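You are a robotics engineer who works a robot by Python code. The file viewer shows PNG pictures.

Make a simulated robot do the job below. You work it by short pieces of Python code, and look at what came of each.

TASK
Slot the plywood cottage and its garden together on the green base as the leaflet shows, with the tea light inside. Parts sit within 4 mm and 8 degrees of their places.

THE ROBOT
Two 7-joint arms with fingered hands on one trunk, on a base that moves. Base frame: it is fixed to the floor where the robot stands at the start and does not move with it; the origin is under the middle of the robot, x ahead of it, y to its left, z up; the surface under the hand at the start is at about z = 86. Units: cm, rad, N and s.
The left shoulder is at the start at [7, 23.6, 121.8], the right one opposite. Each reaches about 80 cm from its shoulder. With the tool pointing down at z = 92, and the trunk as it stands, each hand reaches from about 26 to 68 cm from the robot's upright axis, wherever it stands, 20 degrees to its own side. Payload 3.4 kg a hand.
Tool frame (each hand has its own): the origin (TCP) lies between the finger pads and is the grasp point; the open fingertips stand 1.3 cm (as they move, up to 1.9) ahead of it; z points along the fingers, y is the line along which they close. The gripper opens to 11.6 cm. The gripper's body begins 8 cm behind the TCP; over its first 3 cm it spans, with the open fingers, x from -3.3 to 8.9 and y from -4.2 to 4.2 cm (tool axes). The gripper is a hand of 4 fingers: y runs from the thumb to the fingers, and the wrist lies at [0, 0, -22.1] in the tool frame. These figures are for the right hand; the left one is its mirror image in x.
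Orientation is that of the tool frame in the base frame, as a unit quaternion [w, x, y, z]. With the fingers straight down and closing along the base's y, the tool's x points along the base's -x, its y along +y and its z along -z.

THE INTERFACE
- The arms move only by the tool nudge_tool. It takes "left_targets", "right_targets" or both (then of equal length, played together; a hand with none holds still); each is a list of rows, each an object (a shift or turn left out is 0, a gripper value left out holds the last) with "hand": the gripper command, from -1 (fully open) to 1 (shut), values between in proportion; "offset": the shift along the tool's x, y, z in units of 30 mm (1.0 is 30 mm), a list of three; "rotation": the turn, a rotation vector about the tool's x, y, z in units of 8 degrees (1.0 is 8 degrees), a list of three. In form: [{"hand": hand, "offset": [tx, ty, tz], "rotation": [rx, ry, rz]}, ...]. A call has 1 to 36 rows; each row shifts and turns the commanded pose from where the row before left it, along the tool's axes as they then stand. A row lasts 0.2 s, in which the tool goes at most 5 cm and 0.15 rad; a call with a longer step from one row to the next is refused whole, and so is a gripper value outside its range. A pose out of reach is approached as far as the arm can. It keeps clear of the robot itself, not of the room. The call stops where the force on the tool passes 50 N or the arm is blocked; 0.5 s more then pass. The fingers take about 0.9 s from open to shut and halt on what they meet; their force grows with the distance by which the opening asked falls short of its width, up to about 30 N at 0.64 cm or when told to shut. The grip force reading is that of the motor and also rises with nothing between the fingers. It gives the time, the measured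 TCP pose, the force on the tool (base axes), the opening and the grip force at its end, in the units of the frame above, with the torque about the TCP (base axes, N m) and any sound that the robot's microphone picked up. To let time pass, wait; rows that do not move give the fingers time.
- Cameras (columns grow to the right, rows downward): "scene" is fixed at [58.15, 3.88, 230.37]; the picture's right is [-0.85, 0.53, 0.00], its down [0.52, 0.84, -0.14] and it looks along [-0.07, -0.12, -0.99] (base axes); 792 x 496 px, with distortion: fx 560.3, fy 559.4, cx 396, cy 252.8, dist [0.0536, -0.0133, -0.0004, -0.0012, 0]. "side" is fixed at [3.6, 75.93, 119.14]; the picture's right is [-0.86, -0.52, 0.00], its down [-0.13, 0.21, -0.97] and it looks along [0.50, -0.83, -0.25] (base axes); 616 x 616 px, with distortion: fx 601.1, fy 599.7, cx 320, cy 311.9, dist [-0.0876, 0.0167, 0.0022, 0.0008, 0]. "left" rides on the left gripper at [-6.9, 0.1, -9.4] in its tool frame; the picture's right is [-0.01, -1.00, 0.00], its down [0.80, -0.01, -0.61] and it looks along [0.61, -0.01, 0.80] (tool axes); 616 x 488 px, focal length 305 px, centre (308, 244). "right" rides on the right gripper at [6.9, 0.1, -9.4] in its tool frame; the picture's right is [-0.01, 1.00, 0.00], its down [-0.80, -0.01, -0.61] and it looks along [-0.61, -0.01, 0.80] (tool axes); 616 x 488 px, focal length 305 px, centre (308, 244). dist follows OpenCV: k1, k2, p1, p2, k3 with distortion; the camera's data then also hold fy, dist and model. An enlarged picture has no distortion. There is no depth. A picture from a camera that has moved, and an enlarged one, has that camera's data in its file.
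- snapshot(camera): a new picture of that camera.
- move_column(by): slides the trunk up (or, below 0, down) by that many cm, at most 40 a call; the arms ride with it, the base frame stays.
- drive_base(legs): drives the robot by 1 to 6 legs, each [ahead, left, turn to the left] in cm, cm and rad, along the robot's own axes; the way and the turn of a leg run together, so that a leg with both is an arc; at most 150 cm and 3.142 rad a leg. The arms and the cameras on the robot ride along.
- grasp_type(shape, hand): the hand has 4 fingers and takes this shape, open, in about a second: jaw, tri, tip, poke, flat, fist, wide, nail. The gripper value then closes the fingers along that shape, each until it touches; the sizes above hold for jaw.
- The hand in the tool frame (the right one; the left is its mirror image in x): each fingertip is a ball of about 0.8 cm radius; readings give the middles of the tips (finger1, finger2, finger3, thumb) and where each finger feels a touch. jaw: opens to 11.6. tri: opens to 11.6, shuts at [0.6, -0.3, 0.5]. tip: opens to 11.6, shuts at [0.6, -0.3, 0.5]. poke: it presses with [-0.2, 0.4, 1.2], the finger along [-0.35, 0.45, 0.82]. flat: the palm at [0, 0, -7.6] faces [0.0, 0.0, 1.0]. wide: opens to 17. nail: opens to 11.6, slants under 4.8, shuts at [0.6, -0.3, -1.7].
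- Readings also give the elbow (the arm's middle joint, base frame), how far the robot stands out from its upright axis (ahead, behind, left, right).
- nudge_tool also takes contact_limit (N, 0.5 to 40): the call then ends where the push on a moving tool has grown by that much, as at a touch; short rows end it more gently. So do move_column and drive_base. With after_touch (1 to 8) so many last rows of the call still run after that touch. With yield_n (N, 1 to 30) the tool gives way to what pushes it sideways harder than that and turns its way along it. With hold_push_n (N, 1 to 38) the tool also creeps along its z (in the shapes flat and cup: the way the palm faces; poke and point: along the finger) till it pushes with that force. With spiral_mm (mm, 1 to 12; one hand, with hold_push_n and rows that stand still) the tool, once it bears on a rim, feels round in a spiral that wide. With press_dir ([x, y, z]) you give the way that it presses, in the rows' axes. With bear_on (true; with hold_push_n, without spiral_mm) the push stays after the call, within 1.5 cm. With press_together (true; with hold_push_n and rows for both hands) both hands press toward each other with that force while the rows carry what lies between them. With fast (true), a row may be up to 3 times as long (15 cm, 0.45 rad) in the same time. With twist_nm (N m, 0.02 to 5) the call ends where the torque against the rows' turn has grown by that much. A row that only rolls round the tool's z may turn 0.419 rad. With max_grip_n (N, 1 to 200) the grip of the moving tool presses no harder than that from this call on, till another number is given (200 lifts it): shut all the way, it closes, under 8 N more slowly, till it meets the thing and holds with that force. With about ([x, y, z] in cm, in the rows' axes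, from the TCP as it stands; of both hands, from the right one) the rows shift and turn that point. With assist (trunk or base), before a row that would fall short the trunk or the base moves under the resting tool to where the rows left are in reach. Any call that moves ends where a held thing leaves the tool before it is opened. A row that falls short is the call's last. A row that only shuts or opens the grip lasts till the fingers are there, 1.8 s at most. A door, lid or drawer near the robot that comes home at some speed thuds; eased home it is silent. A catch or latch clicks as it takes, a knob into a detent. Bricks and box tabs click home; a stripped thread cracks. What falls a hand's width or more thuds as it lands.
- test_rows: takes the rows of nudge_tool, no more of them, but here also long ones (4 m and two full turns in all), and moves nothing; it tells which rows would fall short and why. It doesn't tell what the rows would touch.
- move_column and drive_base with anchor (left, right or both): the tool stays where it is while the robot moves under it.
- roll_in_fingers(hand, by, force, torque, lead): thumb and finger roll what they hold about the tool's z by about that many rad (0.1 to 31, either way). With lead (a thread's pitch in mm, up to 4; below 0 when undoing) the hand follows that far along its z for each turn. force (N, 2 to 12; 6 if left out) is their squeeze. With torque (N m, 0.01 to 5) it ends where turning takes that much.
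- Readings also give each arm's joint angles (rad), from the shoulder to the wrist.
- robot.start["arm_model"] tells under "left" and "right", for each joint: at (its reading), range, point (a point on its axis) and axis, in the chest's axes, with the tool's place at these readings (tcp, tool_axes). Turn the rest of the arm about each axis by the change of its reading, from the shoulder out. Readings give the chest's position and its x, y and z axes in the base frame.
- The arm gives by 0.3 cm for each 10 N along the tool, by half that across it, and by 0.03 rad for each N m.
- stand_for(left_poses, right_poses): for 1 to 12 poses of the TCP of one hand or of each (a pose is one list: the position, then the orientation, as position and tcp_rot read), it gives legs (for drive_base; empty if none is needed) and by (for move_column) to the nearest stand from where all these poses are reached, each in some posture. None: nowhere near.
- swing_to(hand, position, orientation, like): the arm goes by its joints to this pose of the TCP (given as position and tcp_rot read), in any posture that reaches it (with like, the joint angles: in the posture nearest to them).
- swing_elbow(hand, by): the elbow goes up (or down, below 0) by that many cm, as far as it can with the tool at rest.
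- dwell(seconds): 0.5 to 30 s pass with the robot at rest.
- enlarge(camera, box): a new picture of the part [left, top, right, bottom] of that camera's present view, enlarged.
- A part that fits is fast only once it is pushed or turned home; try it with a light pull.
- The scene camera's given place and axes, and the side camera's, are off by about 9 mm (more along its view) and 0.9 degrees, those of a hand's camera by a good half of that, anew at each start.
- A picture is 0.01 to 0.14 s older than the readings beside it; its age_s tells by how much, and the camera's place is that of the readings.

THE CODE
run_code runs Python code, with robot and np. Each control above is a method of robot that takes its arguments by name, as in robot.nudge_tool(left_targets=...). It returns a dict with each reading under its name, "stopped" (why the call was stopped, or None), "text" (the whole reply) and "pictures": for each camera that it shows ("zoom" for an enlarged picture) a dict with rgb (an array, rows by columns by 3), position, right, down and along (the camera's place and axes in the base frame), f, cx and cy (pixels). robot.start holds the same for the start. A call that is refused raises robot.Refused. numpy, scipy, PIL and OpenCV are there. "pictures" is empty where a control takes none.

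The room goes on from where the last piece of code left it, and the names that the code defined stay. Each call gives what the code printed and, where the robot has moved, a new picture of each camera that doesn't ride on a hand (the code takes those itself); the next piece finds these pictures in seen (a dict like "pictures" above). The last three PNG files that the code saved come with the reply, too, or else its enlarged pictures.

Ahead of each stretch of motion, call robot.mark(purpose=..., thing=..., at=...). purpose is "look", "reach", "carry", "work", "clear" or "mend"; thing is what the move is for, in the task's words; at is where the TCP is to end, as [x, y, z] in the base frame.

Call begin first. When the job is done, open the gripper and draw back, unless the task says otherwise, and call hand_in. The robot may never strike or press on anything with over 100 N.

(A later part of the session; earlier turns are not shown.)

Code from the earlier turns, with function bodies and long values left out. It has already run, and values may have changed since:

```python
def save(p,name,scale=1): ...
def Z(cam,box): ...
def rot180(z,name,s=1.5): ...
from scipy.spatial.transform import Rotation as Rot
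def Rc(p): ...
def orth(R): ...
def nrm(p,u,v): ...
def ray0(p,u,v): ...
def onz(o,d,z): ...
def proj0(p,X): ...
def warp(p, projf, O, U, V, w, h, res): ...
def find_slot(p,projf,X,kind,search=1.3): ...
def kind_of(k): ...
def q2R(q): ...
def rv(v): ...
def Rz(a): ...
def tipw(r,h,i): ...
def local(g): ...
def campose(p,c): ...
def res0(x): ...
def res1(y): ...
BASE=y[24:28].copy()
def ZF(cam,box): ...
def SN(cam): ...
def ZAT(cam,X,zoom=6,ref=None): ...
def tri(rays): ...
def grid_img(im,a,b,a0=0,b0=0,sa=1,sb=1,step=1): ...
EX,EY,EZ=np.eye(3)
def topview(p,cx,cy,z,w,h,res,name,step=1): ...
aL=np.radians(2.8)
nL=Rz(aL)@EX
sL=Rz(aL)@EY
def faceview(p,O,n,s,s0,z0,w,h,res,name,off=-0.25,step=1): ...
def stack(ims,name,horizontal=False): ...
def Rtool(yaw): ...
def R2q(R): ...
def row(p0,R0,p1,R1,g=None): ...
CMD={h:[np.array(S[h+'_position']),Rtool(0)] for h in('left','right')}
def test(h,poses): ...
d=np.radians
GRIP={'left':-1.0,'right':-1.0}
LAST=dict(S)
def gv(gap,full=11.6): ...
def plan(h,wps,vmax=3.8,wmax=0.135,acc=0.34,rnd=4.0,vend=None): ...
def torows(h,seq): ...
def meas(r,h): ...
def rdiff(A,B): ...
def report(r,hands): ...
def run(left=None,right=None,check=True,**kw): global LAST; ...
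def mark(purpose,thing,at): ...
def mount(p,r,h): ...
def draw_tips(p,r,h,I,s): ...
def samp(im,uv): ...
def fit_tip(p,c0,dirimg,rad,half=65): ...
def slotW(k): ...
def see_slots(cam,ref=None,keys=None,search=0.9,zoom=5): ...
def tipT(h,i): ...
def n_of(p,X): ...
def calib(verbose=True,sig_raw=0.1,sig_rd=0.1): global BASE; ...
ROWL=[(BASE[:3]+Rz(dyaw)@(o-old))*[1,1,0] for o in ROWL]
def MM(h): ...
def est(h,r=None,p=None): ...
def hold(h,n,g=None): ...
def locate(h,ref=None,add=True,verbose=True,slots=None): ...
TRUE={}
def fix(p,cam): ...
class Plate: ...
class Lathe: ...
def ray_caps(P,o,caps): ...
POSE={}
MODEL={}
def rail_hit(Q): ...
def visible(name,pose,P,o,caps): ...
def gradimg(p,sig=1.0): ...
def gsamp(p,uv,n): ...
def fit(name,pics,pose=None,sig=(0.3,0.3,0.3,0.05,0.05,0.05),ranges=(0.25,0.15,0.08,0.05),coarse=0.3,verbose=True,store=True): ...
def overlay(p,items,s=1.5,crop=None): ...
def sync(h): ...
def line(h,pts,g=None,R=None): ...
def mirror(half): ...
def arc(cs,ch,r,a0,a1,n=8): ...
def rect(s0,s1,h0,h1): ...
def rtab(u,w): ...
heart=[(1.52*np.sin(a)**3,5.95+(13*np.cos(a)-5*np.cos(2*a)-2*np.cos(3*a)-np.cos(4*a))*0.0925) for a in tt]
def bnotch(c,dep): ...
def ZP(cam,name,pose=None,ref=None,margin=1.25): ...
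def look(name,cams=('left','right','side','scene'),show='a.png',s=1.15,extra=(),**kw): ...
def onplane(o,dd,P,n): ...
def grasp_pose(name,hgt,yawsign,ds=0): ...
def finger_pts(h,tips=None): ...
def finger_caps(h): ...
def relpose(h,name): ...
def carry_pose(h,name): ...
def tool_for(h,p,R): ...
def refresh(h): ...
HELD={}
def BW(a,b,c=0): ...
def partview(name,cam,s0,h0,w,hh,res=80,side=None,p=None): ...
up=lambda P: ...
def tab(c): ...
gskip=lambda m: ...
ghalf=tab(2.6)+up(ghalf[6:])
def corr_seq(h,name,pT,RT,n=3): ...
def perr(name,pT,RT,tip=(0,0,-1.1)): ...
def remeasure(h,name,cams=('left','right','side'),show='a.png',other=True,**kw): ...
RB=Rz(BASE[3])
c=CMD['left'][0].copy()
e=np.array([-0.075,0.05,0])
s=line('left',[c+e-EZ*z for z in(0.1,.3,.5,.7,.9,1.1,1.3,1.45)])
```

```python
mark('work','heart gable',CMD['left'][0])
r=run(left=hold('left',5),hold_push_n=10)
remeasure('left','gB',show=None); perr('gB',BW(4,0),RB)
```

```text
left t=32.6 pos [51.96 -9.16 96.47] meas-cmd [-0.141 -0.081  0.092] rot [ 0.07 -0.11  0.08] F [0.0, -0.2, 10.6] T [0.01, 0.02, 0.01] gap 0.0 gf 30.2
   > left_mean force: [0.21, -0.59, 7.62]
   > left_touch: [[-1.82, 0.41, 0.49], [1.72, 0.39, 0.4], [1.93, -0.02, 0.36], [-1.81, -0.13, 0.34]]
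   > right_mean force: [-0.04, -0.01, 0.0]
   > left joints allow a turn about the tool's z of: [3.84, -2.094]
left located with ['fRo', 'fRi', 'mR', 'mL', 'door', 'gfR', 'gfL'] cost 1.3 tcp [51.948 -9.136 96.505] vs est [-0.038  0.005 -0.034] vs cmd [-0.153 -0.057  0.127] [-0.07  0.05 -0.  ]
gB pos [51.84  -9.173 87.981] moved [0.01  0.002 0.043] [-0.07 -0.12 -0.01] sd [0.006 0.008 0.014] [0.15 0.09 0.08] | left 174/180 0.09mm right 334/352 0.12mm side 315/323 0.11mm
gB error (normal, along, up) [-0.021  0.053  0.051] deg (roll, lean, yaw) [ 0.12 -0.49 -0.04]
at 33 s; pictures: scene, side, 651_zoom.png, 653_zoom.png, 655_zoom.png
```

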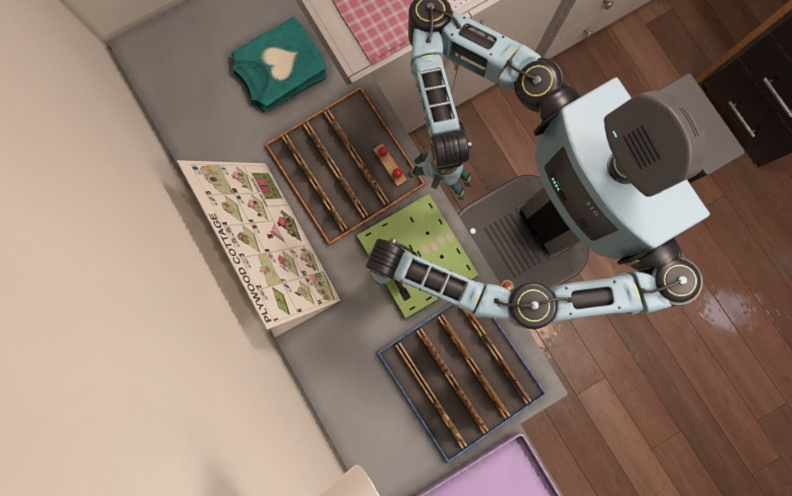

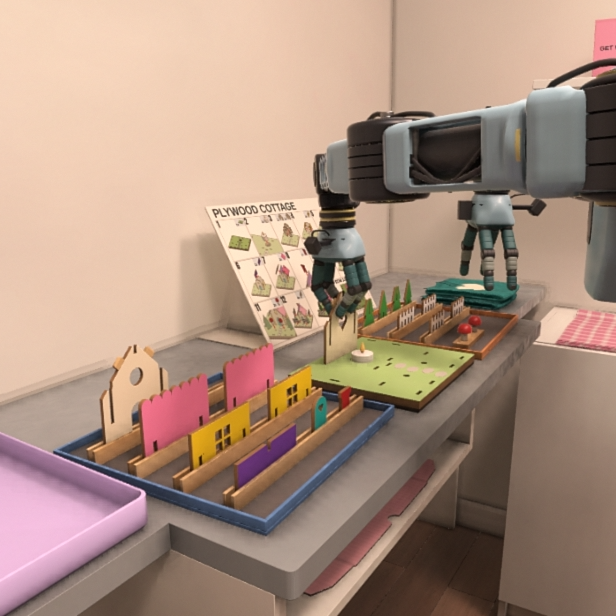

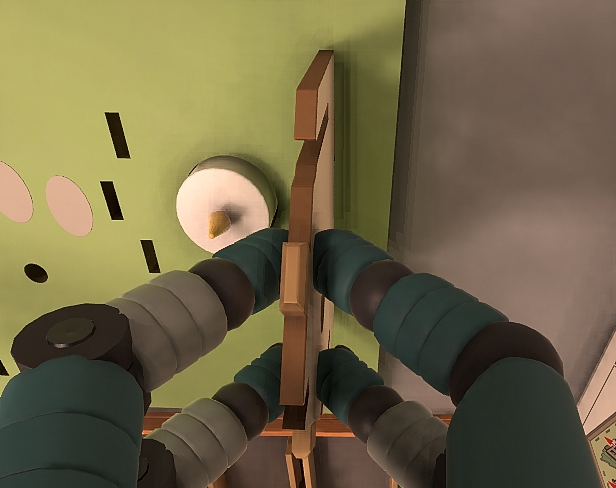

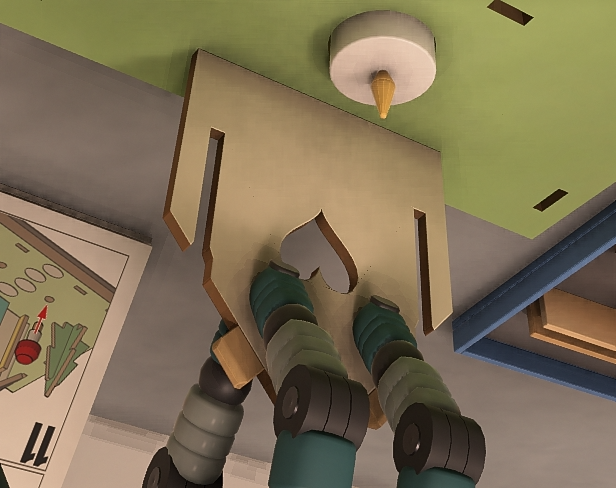

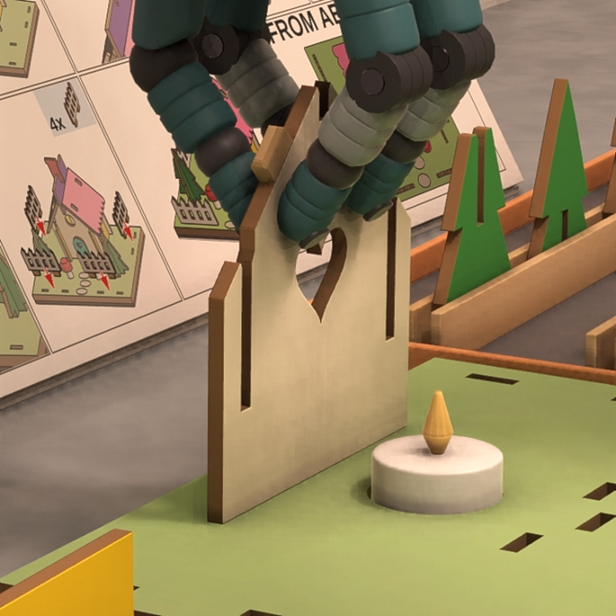

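```python
c=CMD['left'][0].copy(); mark('work','heart gable',c+EZ*0.1)
r=run(left=line('left',[c+EZ*0.2,c+EZ*0.4,c+EZ*0.4,c+EZ*0.4,c+EZ*0.4]))
remeasure('left','gB',show='a.png',s=0.8); perr('gB',BW(4,0),RB)
```

```text
left t=33.7 pos [51.96 -9.19 96.5 ] meas-cmd [-0.141 -0.111 -0.278] rot [0.23 0.05 0.08] F [0.1, 0.4, 0.4] T [0.04, -0.05, 0.01] gap 0.0 gf 30.3
   > left_mean force: [0.82, 0.24, 0.45]
   > left_touch: [[-1.83, 0.43, 0.42], [1.78, 0.38, 0.34], [1.92, -0.1, 0.42], [-1.92, -0.12, 0.42]]
   > right_mean force: [-0.15, -0.17, 0.08]
   > left joints allow a turn about the tool's z of: [3.84, -2.094]
left located with ['fRo', 'fRi', 'mR', 'mL', 'door', 'gfR', 'gfL'] cost 1.6 tcp [51.948 -9.165 96.536] vs est [-0.04   0.003 -0.033] vs cmd [-0.154 -0.085 -0.243] [-0.04  0.1   0.01]
gB pos [51.833 -9.206 87.997] moved [ 0.001 -0.002 -0.015] [-0.08 -0.01 -0.09] sd [0.006 0.008 0.013] [0.15 0.09 0.08] | left 175/179 0.07mm right 336/352 0.13mm side 313/324 0.11mm
gB error (normal, along, up) [-0.029  0.02   0.067] deg (roll, lean, yaw) [ 0.08 -0.44 -0.12]
at 34 s; pictures: scene, side, a.png
```

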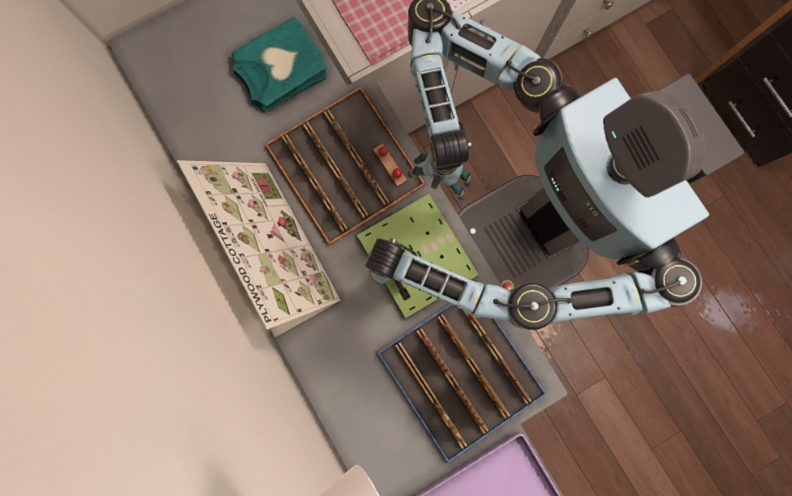

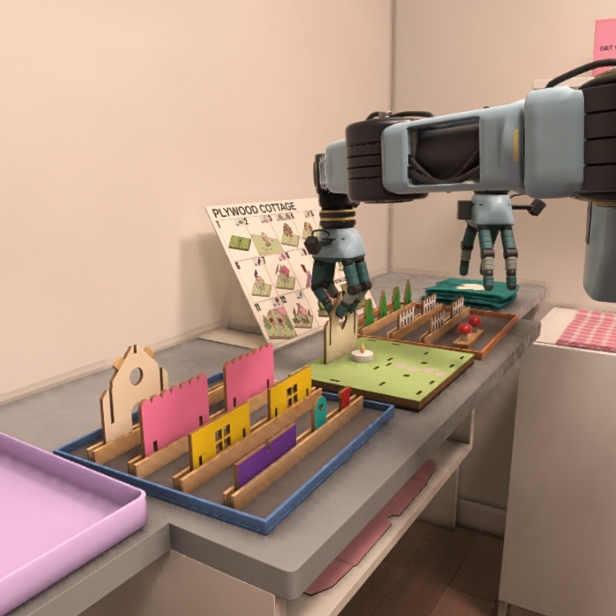

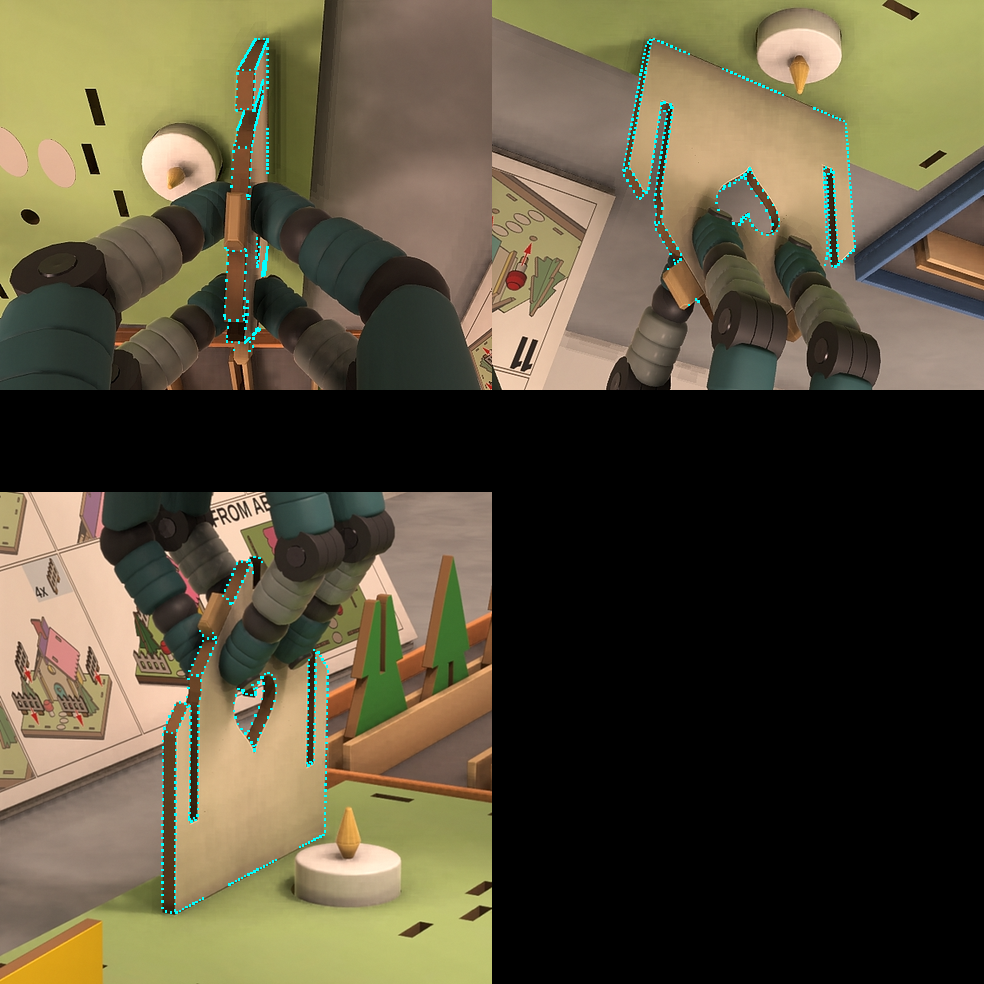

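```python
c=CMD['left'][0].copy(); mark('work','heart gable',TRUE['left'][0]+EZ*0.15)
r=run(left=line('left',[c+EZ*0.15]*4))
remeasure('left','gB',show='a.png',s=0.6); perr('gB',BW(4,0),RB)
```

```text
left t=34.6 pos [51.92 -9.17 96.55] meas-cmd [-0.181 -0.091 -0.378] rot [0.07 0.05 0.08] F [0.8, 1.1, -0.7] T [0.01, -0.06, 0.03] gap 0.0 gf 30.0
   > left_mean force: [0.58, 0.21, -0.62]
   > left_touch: [[-1.92, 0.3, 0.47], [1.82, 0.41, 0.4], [1.91, -0.04, 0.43], [-1.83, -0.12, 0.53]]
   > right_mean force: [0.03, 0.11, -0.08]
   > left joints allow a turn about the tool's z of: [3.84, -2.094]
left located with ['fRo', 'fRi', 'mR', 'mL', 'door', 'gfR', 'gfL'] cost 1.0 tcp [51.878 -9.169 96.657] vs est [-0.027 -0.028  0.058] vs cmd [-0.224 -0.09  -0.272] [-0.04  0.04 -0.01]
gB pos [51.841 -9.204 88.094] moved [ 0.027  0.004 -0.025] [ 0.04 -0.45  0.08] sd [0.005 0.008 0.013] [0.15 0.08 0.08] | left 173/180 0.07mm right 332/355 0.12mm side 320/327 0.10mm
gB error (normal, along, up) [-0.011  0.023  0.164] deg (roll, lean, yaw) [ 0.11 -0.96 -0.05]
at 35 s; pictures: scene, side, a.png
```

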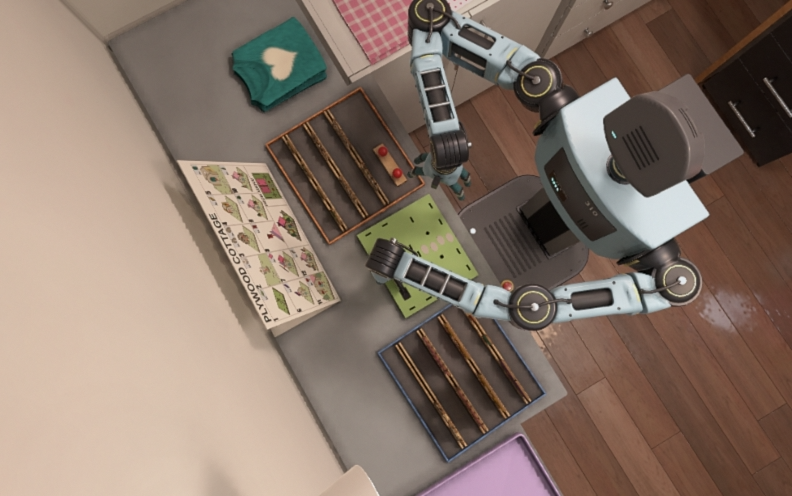

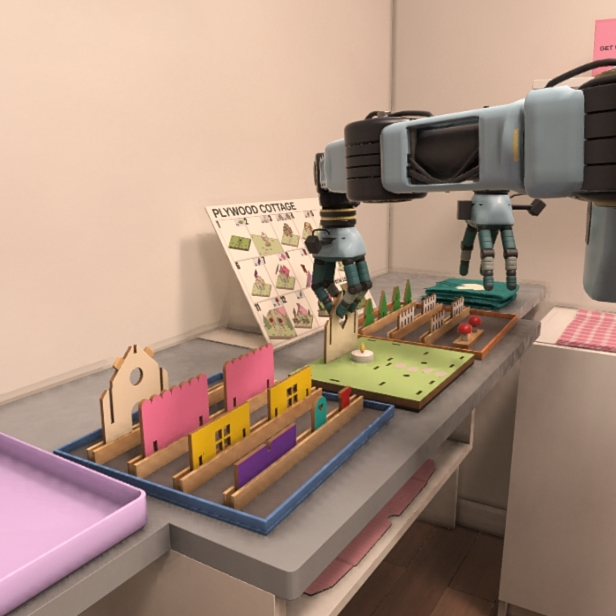

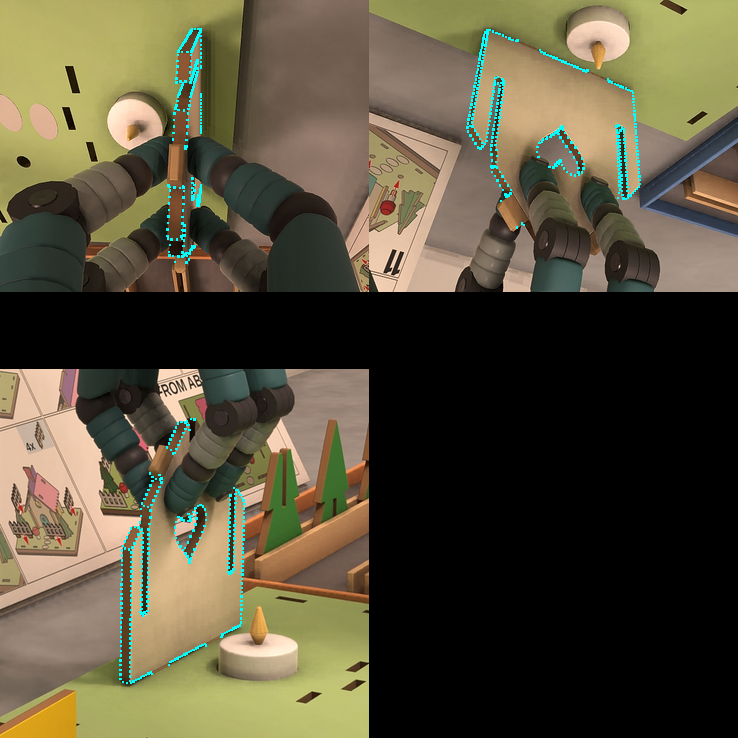

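```python
c=CMD['left'][0].copy(); mark('work','heart gable',TRUE['left'][0]-EZ*0.15)
r=run(left=line('left',[c+np.array([0.1,0,-0.2])]*8),hold_push_n=20,press_dir=[float(v) for v in CMD['left'][1].T@-EZ])
remeasure('left','gB',show=None); perr('gB',BW(4,0),RB)
save(ZAT('right',BW(4,-3.5),6),'a.png',1.5)
```

```text
left t=36.4 pos [51.94 -9.19 96.47] meas-cmd [-0.261 -0.111 -0.258] rot [-0.1  -0.11 -0.08] F [1.5, 1.4, 20.0] T [0.02, 0.01, 0.0] gap 0.0 gf 29.7
   > left_mean force: [1.23, -0.28, 19.81]
   > left_touch: [[-1.79, 0.54, 0.35], [1.78, 0.4, 0.41], [1.91, -0.13, 0.43], [-1.95, -0.01, 0.36]]
   > right_mean force: [-0.28, -0.01, 0.01]
   > left joints allow a turn about the tool's z of: [3.84, -2.094]
left located with ['fRo', 'fRi', 'mR', 'mL', 'door', 'gfR', 'gfL'] cost 1.4 tcp [51.904 -9.14  96.472] vs est [-0.022  0.063 -0.046] vs cmd [-0.297 -0.061 -0.256] [-0.14 -0.1  -0.07]
gB pos [51.839 -9.176 87.984] moved [-0.028  0.006  0.075] [0.08 0.2  0.08] sd [0.006 0.008 0.013] [0.15 0.1  0.08] | left 170/181 0.09mm right 334/351 0.14mm side 313/322 0.11mm
gB error (normal, along, up) [-0.014  0.05   0.054] deg (roll, lean, yaw) [ 0.1  -0.89 -0.03]
at 36 s; pictures: scene, side, a.png
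```

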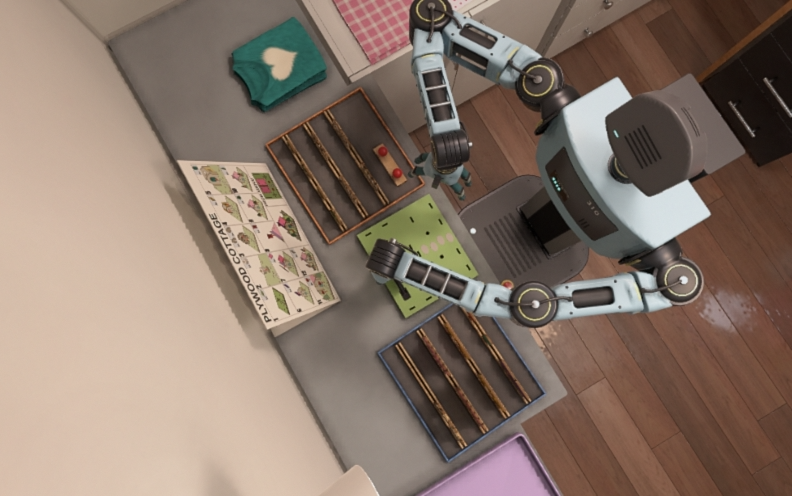

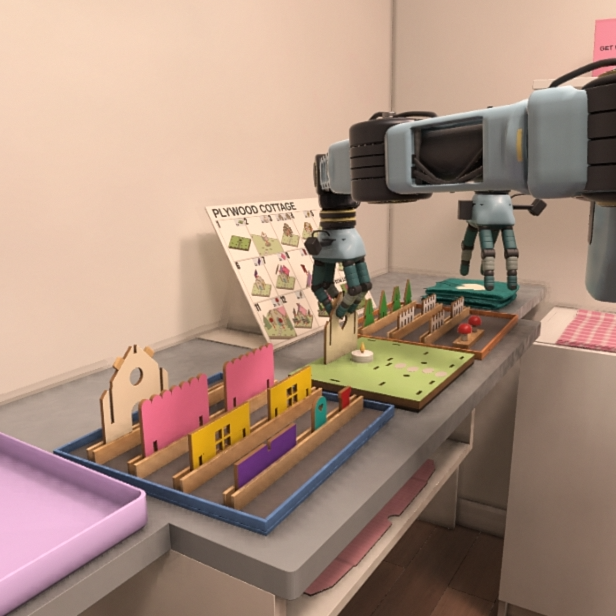

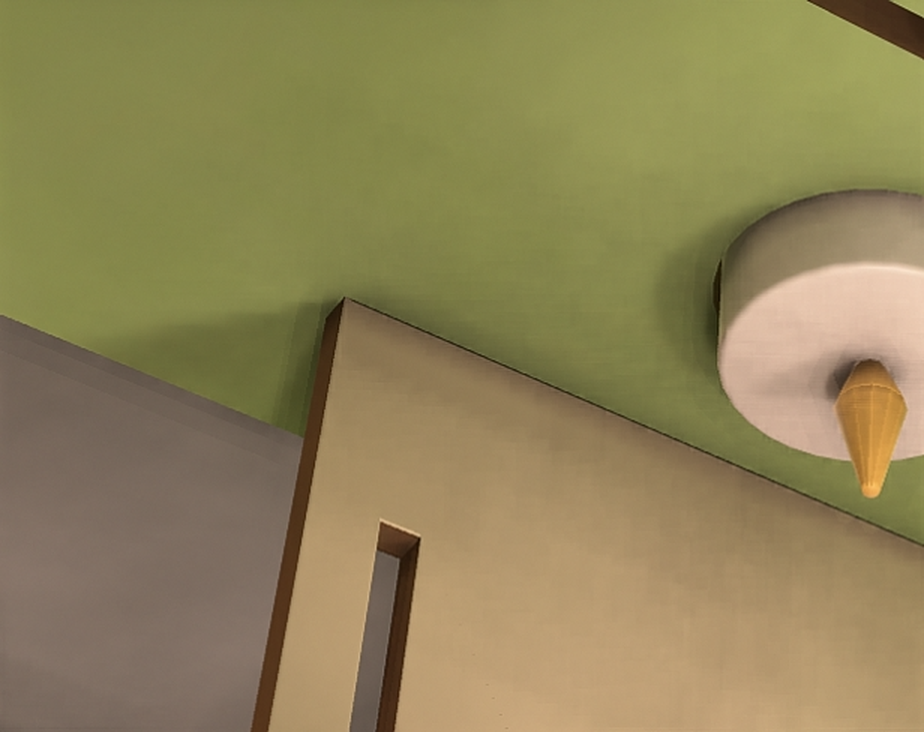

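```python
POSE['gF']=(ROWL[0]+sL*7.45+EZ*87.68+nL*0.02,Rz(aL)@rv([0,d(-1.7),0]))
look('gF',cams=('side','scene'),show=None,sig=(.1,.3,.1,.003,.02,.005))
def release_to(h,clear_z,p,G,gap=2.4,unload=0.0,above=4.0,via=None,gap2=None,**kw):
    c,C=CMD[h]; c=c+EZ*unload
    s=[(c,C,gv(gap))]; CMD_=CMD[h]; G_=GRIP[h]; CMD[h]=[c,C]; GRIP[h]=gv(gap)
    top=np.array([c[0],c[1],clear_z+2.0]); pa=p+EZ*(above+2.0)
    s+=plan(h,[(top*0.5+c*0.5,C,None),(top,None,gv(gap))]+(via or [])+[(pa,G,gv(gap2 or gap)),(p,G,gv(gap2 or gap))],rnd=2.5,**kw)
    CMD[h]=CMD_; GRIP[h]=G_
    return s
# after a push the commanded pose lies below the tool by the arm's give
def unload(h):
    f=LAST[h+'_force'][2]; CMD[h][0]=TRUE[h][0]-EZ*0.033*max(0,f); return 0.033*max(0,f)
u=unload('left'); p,G=grasp_pose('gF',8.3,1); print(p,u)
mark('clear','heart gable',[52,-9.2,103])
s=release_to('left',101.5,p,G,unload=u,above=4.5)
s=[(s[0][0],s[0][1],1.0)]+s
k=next(i for i,e in enumerate(s) if e[0][2]>101.5)
mark('reach','door gable',p)
r=run(left=s)
t,T=locate('left'); print('off',T.T@(p-t)); locate('right',add=False)
look('gB',cams=('right','side','scene'),show=None,coarse=0); perr('gB',BW(4,0),RB)
look('gF',cams=('left','side'),coarse=0.2); p2,G2=grasp_pose('gF',8.3,1); print('off',T.T@(p2-t),rdiff(G2,T))
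```

```text
gF pos [58.329 30.36  87.7  ] moved [-0.013  0.022  0.02 ] [ 0.   -0.02  0.07] sd [0.012 0.015 0.019] [0.14 0.14 0.12] | side 284/310 0.10mm scene 143/175 0.10mm
[58.081 30.347 96.396] 0.66
left t=42.2 pos [58.27 30.47 96.16] meas-cmd [ 0.189  0.123 -0.236] rot [-0.16 -0.   -0.28] F [-0.3, -0.4, -0.7] T [-0.01, 0.0, -0.04] gap 2.41 gf 0.0
   > left joints allow a turn about the tool's z of: [3.316, -2.443]
left located with ['sRf'] cost 0.1 tcp [58.261 30.419 96.204] vs est [-0.01   0.007 -0.016] vs cmd [ 0.179  0.072 -0.192] [-0.15 -0.01 -0.31]
off [ 0.064  0.182 -0.191]
right located with ['fRo', 'fRi', 'fLi', 'tR', 'tL', 'mR', 'mL', 'door', 'gfR', 'gfL', 'sRf', 'sRb', 'sLb', 'sLf'] cost 1.6 tcp [ 30.991 -21.044 102.066] vs est [ 0.002  0.017 -0.046] vs cmd [-0.009 -0.044  0.066] [-0.04 -0.01 -0.14]
gB pos [51.856 -9.178 87.984] moved [ 0.093  0.002 -0.001] [-0.05  0.85  0.01] sd [0.007 0.008 0.012] [0.15 0.12 0.1 ] | right 397/412 0.13mm side 345/357 0.08mm scene 188/199 0.10mm
gB error (normal, along, up) [-0.013  0.047  0.054] deg (roll, lean, yaw) [ 0.05 -0.04 -0.03]
gF pos [58.329 30.36  87.7  ] moved [0. 0. 0.] [0. 0. 0.] sd [0.007 0.011 0.023] [0.23 0.11 0.1 ] | left 238/264 0.10mm side 213/231 0.10mm
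off [ 0.064  0.182 -0.191] [0.147 0.008 0.306]
at 42 s; pictures: scene, side, a.png
```

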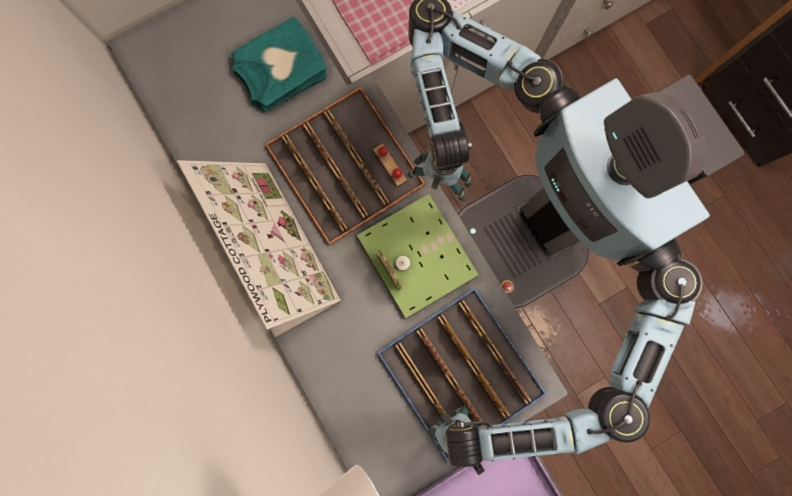

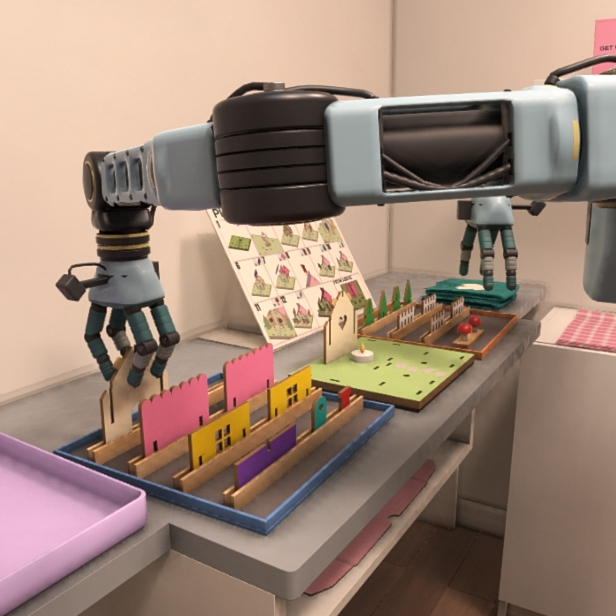

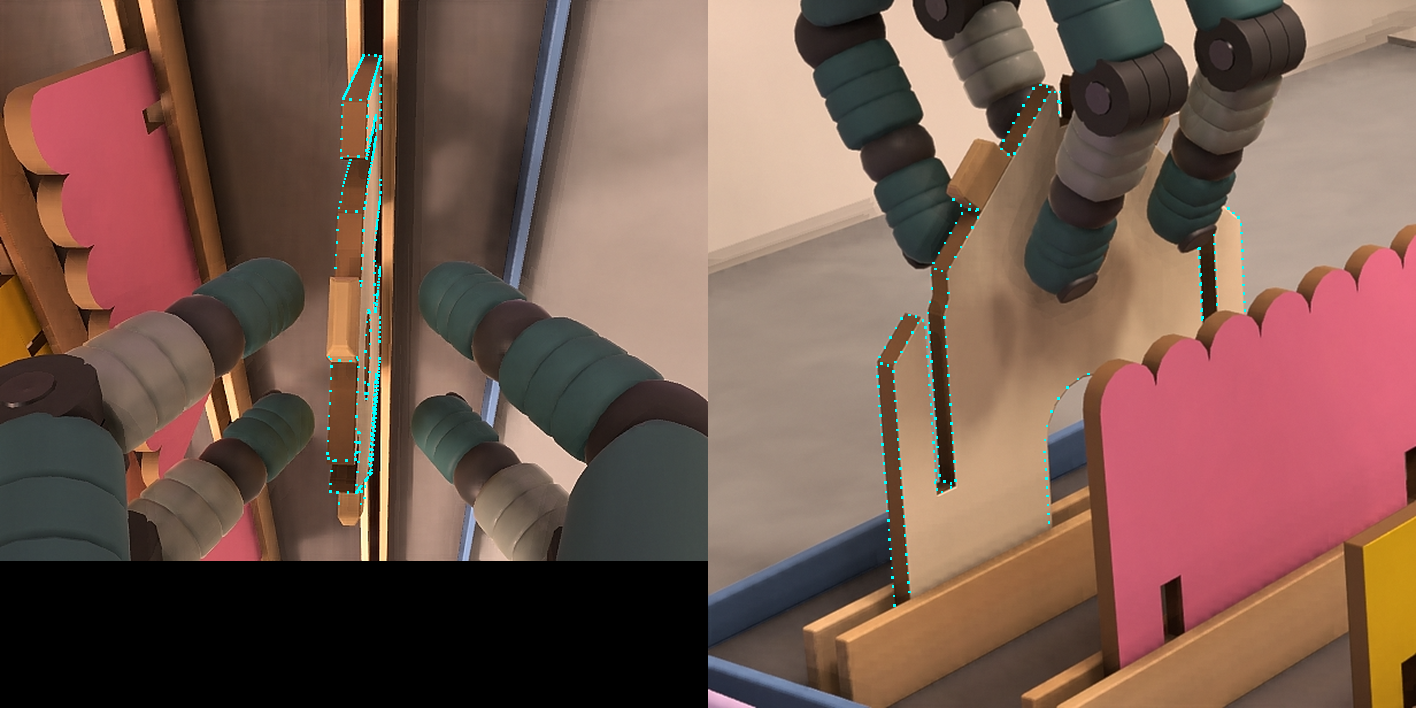

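```python
import scipy.optimize as so_
def least_squares(f,x0,**k):
    x0=np.array(x0,float); x0[abs(x0)<1e-9]=0.0
    return so_.least_squares(f,x0,**k)
r=run(left=hold('left',1,1.0)); print(r['left_fingertips'])
locate('left')
look('gF',cams=('left','side'),coarse=0.25,sig=(.15,.1,.03,.01,.03,.02),ranges=(.15,.1,.08,.05)); HELD['left']=relpose('left','gF'); print(HELD['left'])
```

```text
left t=44.0 pos [58.24 30.43 96.18] meas-cmd [ 0.159  0.083 -0.216] rot [-0.16 -0.   -0.28] F [0.0, -0.6, 0.4] T [-0.02, -0.01, -0.03] gap 0.22 gf 29.9
   > left_mean force: [-0.31, -0.13, 0.21]
   > left_touch: [[-1.98, 0.23, 0.33], [1.93, 0.28, 0.35], [1.86, -0.14, 0.43], [-1.88, -0.14, 0.3]]
   > right_mean force: [0.05, 0.03, -0.02]
   > left joints allow a turn about the tool's z of: [3.316, -2.443]
[[-1.87, 0.78, 0.4], [1.9, 0.71, 0.46], [1.9, -0.72, 0.42], [-1.97, -0.62, 0.33]]
left located with [] cost 0.0 tcp [58.244 30.372 96.245] vs est [0. 0. 0.] vs cmd [ 0.163  0.025 -0.151] [-0.17  0.01 -0.29]
gF pos [58.393 30.406 87.734] moved [0.095 0.011 0.032] [ 0.36  0.3  -0.02] sd [0.008 0.012 0.022] [0.24 0.12 0.11] | left 151/168 0.08mm side 225/257 0.13mm
(array([-0.053, -0.154,  8.511]), array([[-0.005, -1.   ,  0.009],
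       [-1.   ,  0.005,  0.025],
       [-0.025, -0.009, -1.   ]]))
at 44 s; pictures: scene, side, a.png
```

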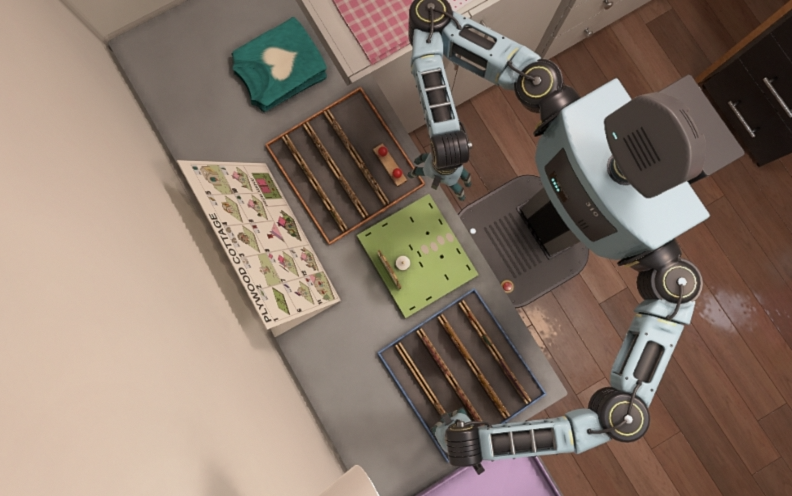

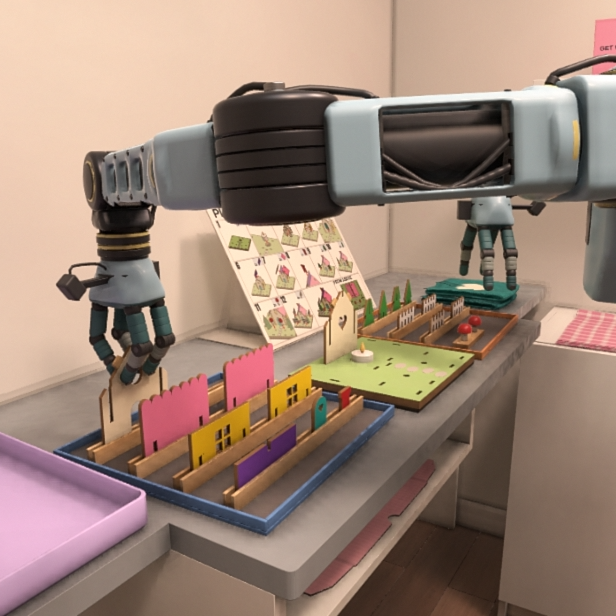

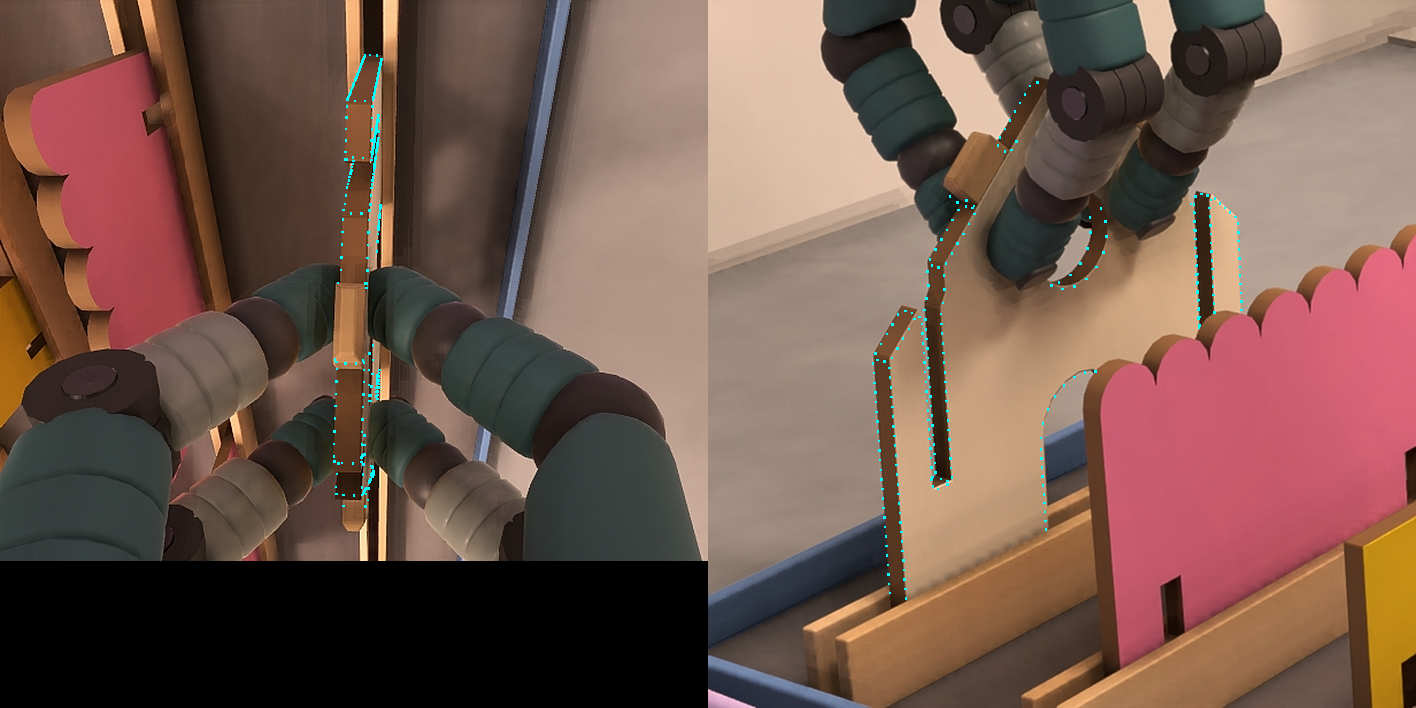

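```python
def carry(h,name,pT,RT,lift,zfly,down=3.5,updir=None,via=None,**kw):
    c,C=CMD[h]; tp,TT=tool_for(h,pT,RT); n=RT[:,2] if updir is None else updir
    w=[(c+EZ*lift,C,None),(np.array([c[0],c[1],zfly]),None,None)]+(via or [])+[(np.array([tp[0],tp[1],max(zfly-1.5,tp[2]+down+0.5)]),None,None),(tp+n*down*0.6,TT,None),(tp+n*0.35,TT,None)]
    s=plan(h,w,rnd=4,**kw); s+=[(tp+n*0.12,TT,GRIP[h]),(tp,TT,GRIP[h])]
    return s
s=carry('left','gF',BW(-4,0,1.6),RB,2.6,107); mark('carry','door gable',s[-1][0]); print(len(s))
r=run(left=s)
remeasure('left','gF',cams=('right','side'),show=None,sig=(.3,.2,.2,.03,.06,.03),coarse=0.3,ranges=(.15,.15,.12,.08,.05))
look('gF',cams=('left','right','side'),coarse=0,ranges=(.08,.05)); HELD['left']=relpose('left','gF'); perr('gF',BW(-4,0),RB)
```

```text
21
left t=49.4 pos [43.99 -9.23 97.86] meas-cmd [ 0.061 -0.044 -0.182] rot [-0.2  -0.21  0.03] F [0.7, -0.5, -0.4] T [-0.01, 0.0, 0.01] gap 0.22 gf 30.1
   > left_touch: [[-1.88, 0.22, 0.41], [1.91, 0.34, 0.33], [1.92, -0.18, 0.4], [-1.93, -0.17, 0.29]]
   > left joints allow a turn about the tool's z of: [4.189, -1.571]
left located with ['fRi', 'fLi', 'tR', 'mL'] cost 2.1 tcp [43.92  -9.15  98.009] vs est [-0.066  0.099  0.021] vs cmd [-0.01   0.036 -0.033] [-0.23 -0.16 -0.12]
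gF pos [43.996 -9.209 89.597] moved [0.043 0.004 0.1  ] [-0.03 -0.78 -0.33] sd [0.008 0.009 0.017] [0.16 0.13 0.1 ] | right 316/359 0.11mm side 324/344 0.11mm
gF pos [44.006 -9.205 89.598] moved [0.007 0.003 0.   ] [ 0.02 -0.03 -0.02] sd [0.005 0.009 0.016] [0.16 0.08 0.08] | left 180/188 0.10mm right 318/359 0.12mm side 321/343 0.12mm
gF error (normal, along, up) [0.155 0.004 1.668] deg (roll, lean, yaw) [-0.24 -0.97 -0.46]
at 49 s; pictures: scene, side, a.png
```

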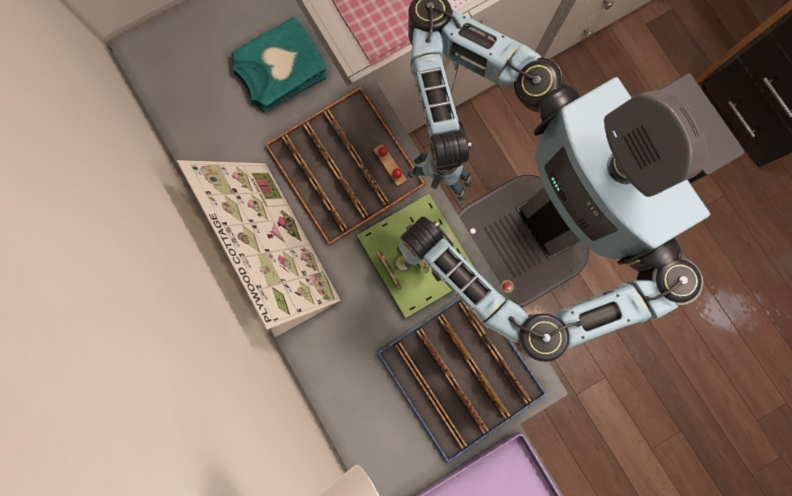

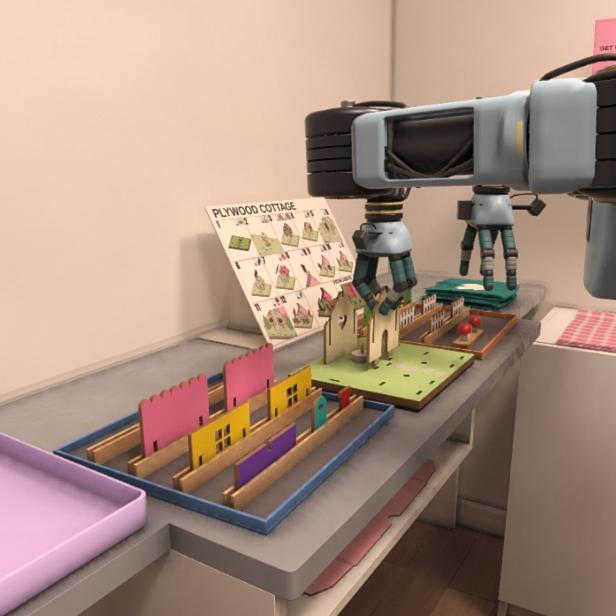

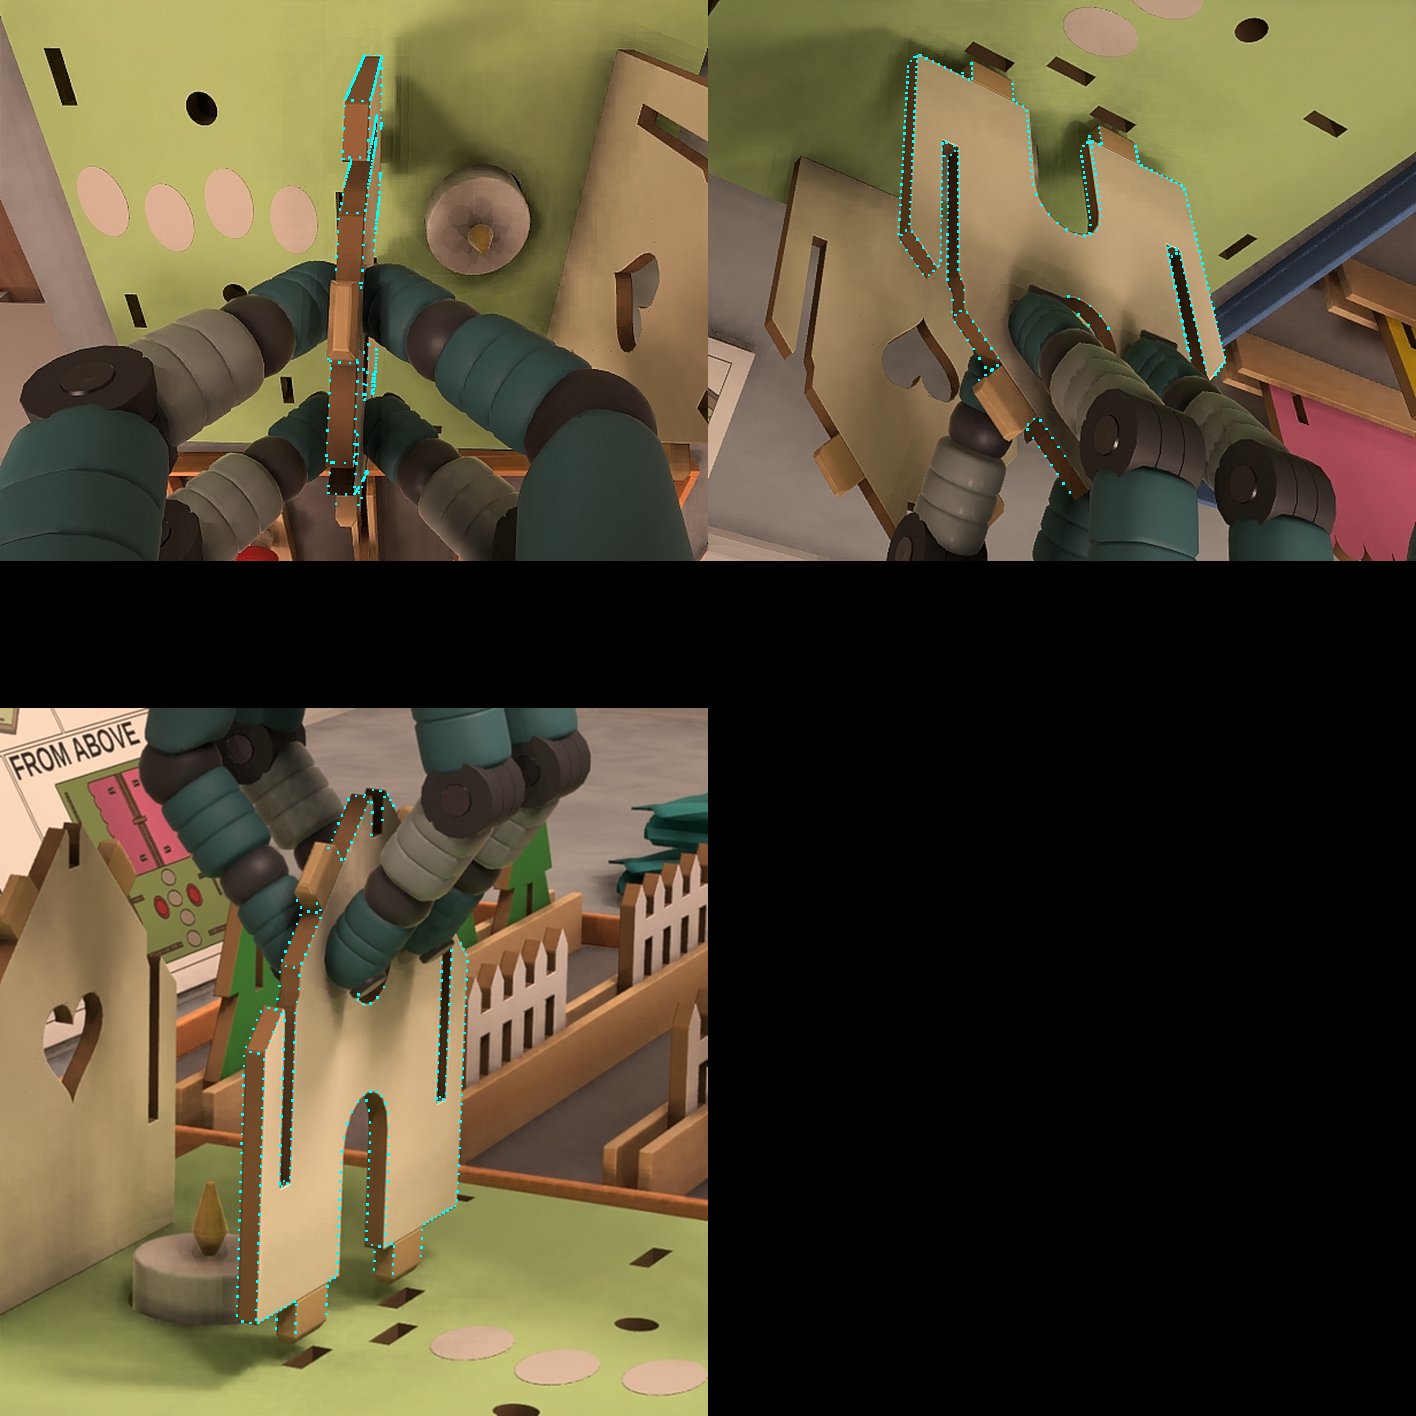

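```python
def insert(h,name,pT,RT,entry,over=0.2,limit=6,dirn=None,step=0.25,bias=np.zeros(3),**kw):
    """align at height `entry` above the seat, then go straight home"""
    n=RT[:,2] if dirn is None else dirn
    s=corr_seq(h,name,pT+n*entry+bias,RT,2); c,C,g=s[-1]; k=int(np.ceil((entry+over)/step))
    s+=[(c-n*(entry+over)*(i+1)/k,C,g) for i in range(k)]
    mark('work',THING[name],s[-1][0]+n*over)
    return run(**{h:s},contact_limit=limit,**kw)
THING={'gB':'heart gable','gF':'door gable','wL':'left side wall','wR':'right side wall','door':'door','ridge':'ridge','rL':'left roof panel','rR':'right roof panel','chim':'chimney','aL':'left tree, lower half','aR':'right tree, lower half','bL':'left tree, upper half','bR':'right tree, upper half','mL':'left toadstool','mR':'right toadstool','f1':'fence','f2':'fence','f3':'fence','f4':'fence'}
r=insert('left','gF',BW(-4,0,0.05),RB,1.25)
remeasure('left','gF',s=0.8); perr('gF',BW(-4,0),RB)
```

```text
left t=51.3 pos [43.95 -9.19 96.28] meas-cmd [0.014 0.04  0.056] rot [-0.36  0.03 -0.6 ] F [-0.2, -1.2, 3.7] T [0.04, 0.02, 0.06] gap 0.23 gf 29.8
   > left_touch: [[-1.92, 0.28, 0.39], [1.88, 0.33, 0.41], [1.9, -0.26, 0.37], [-1.87, -0.26, 0.29]]
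   > left joints allow a turn about the tool's z of: [4.189, -1.745]
left located with ['fRi', 'fLi', 'mL'] cost 17.2 tcp [44.06  -9.062 96.503] vs est [0.004 0.064 0.182] vs cmd [0.124 0.168 0.279] [-0.51  0.02 -0.34]
gF pos [43.903 -9.156 87.97 ] moved [-0.06  -0.044 -0.123] [ 0.12  0.16 -0.25] sd [0.007 0.01  0.015] [0.16 0.1  0.09] | left 166/184 0.24mm right 299/343 0.12mm side 265/324 0.24mm
gF error (normal, along, up) [0.026 0.053 0.04 ] deg (roll, lean, yaw) [-0.17  0.34 -0.47]
at 51 s; pictures: scene, side, a.png
```

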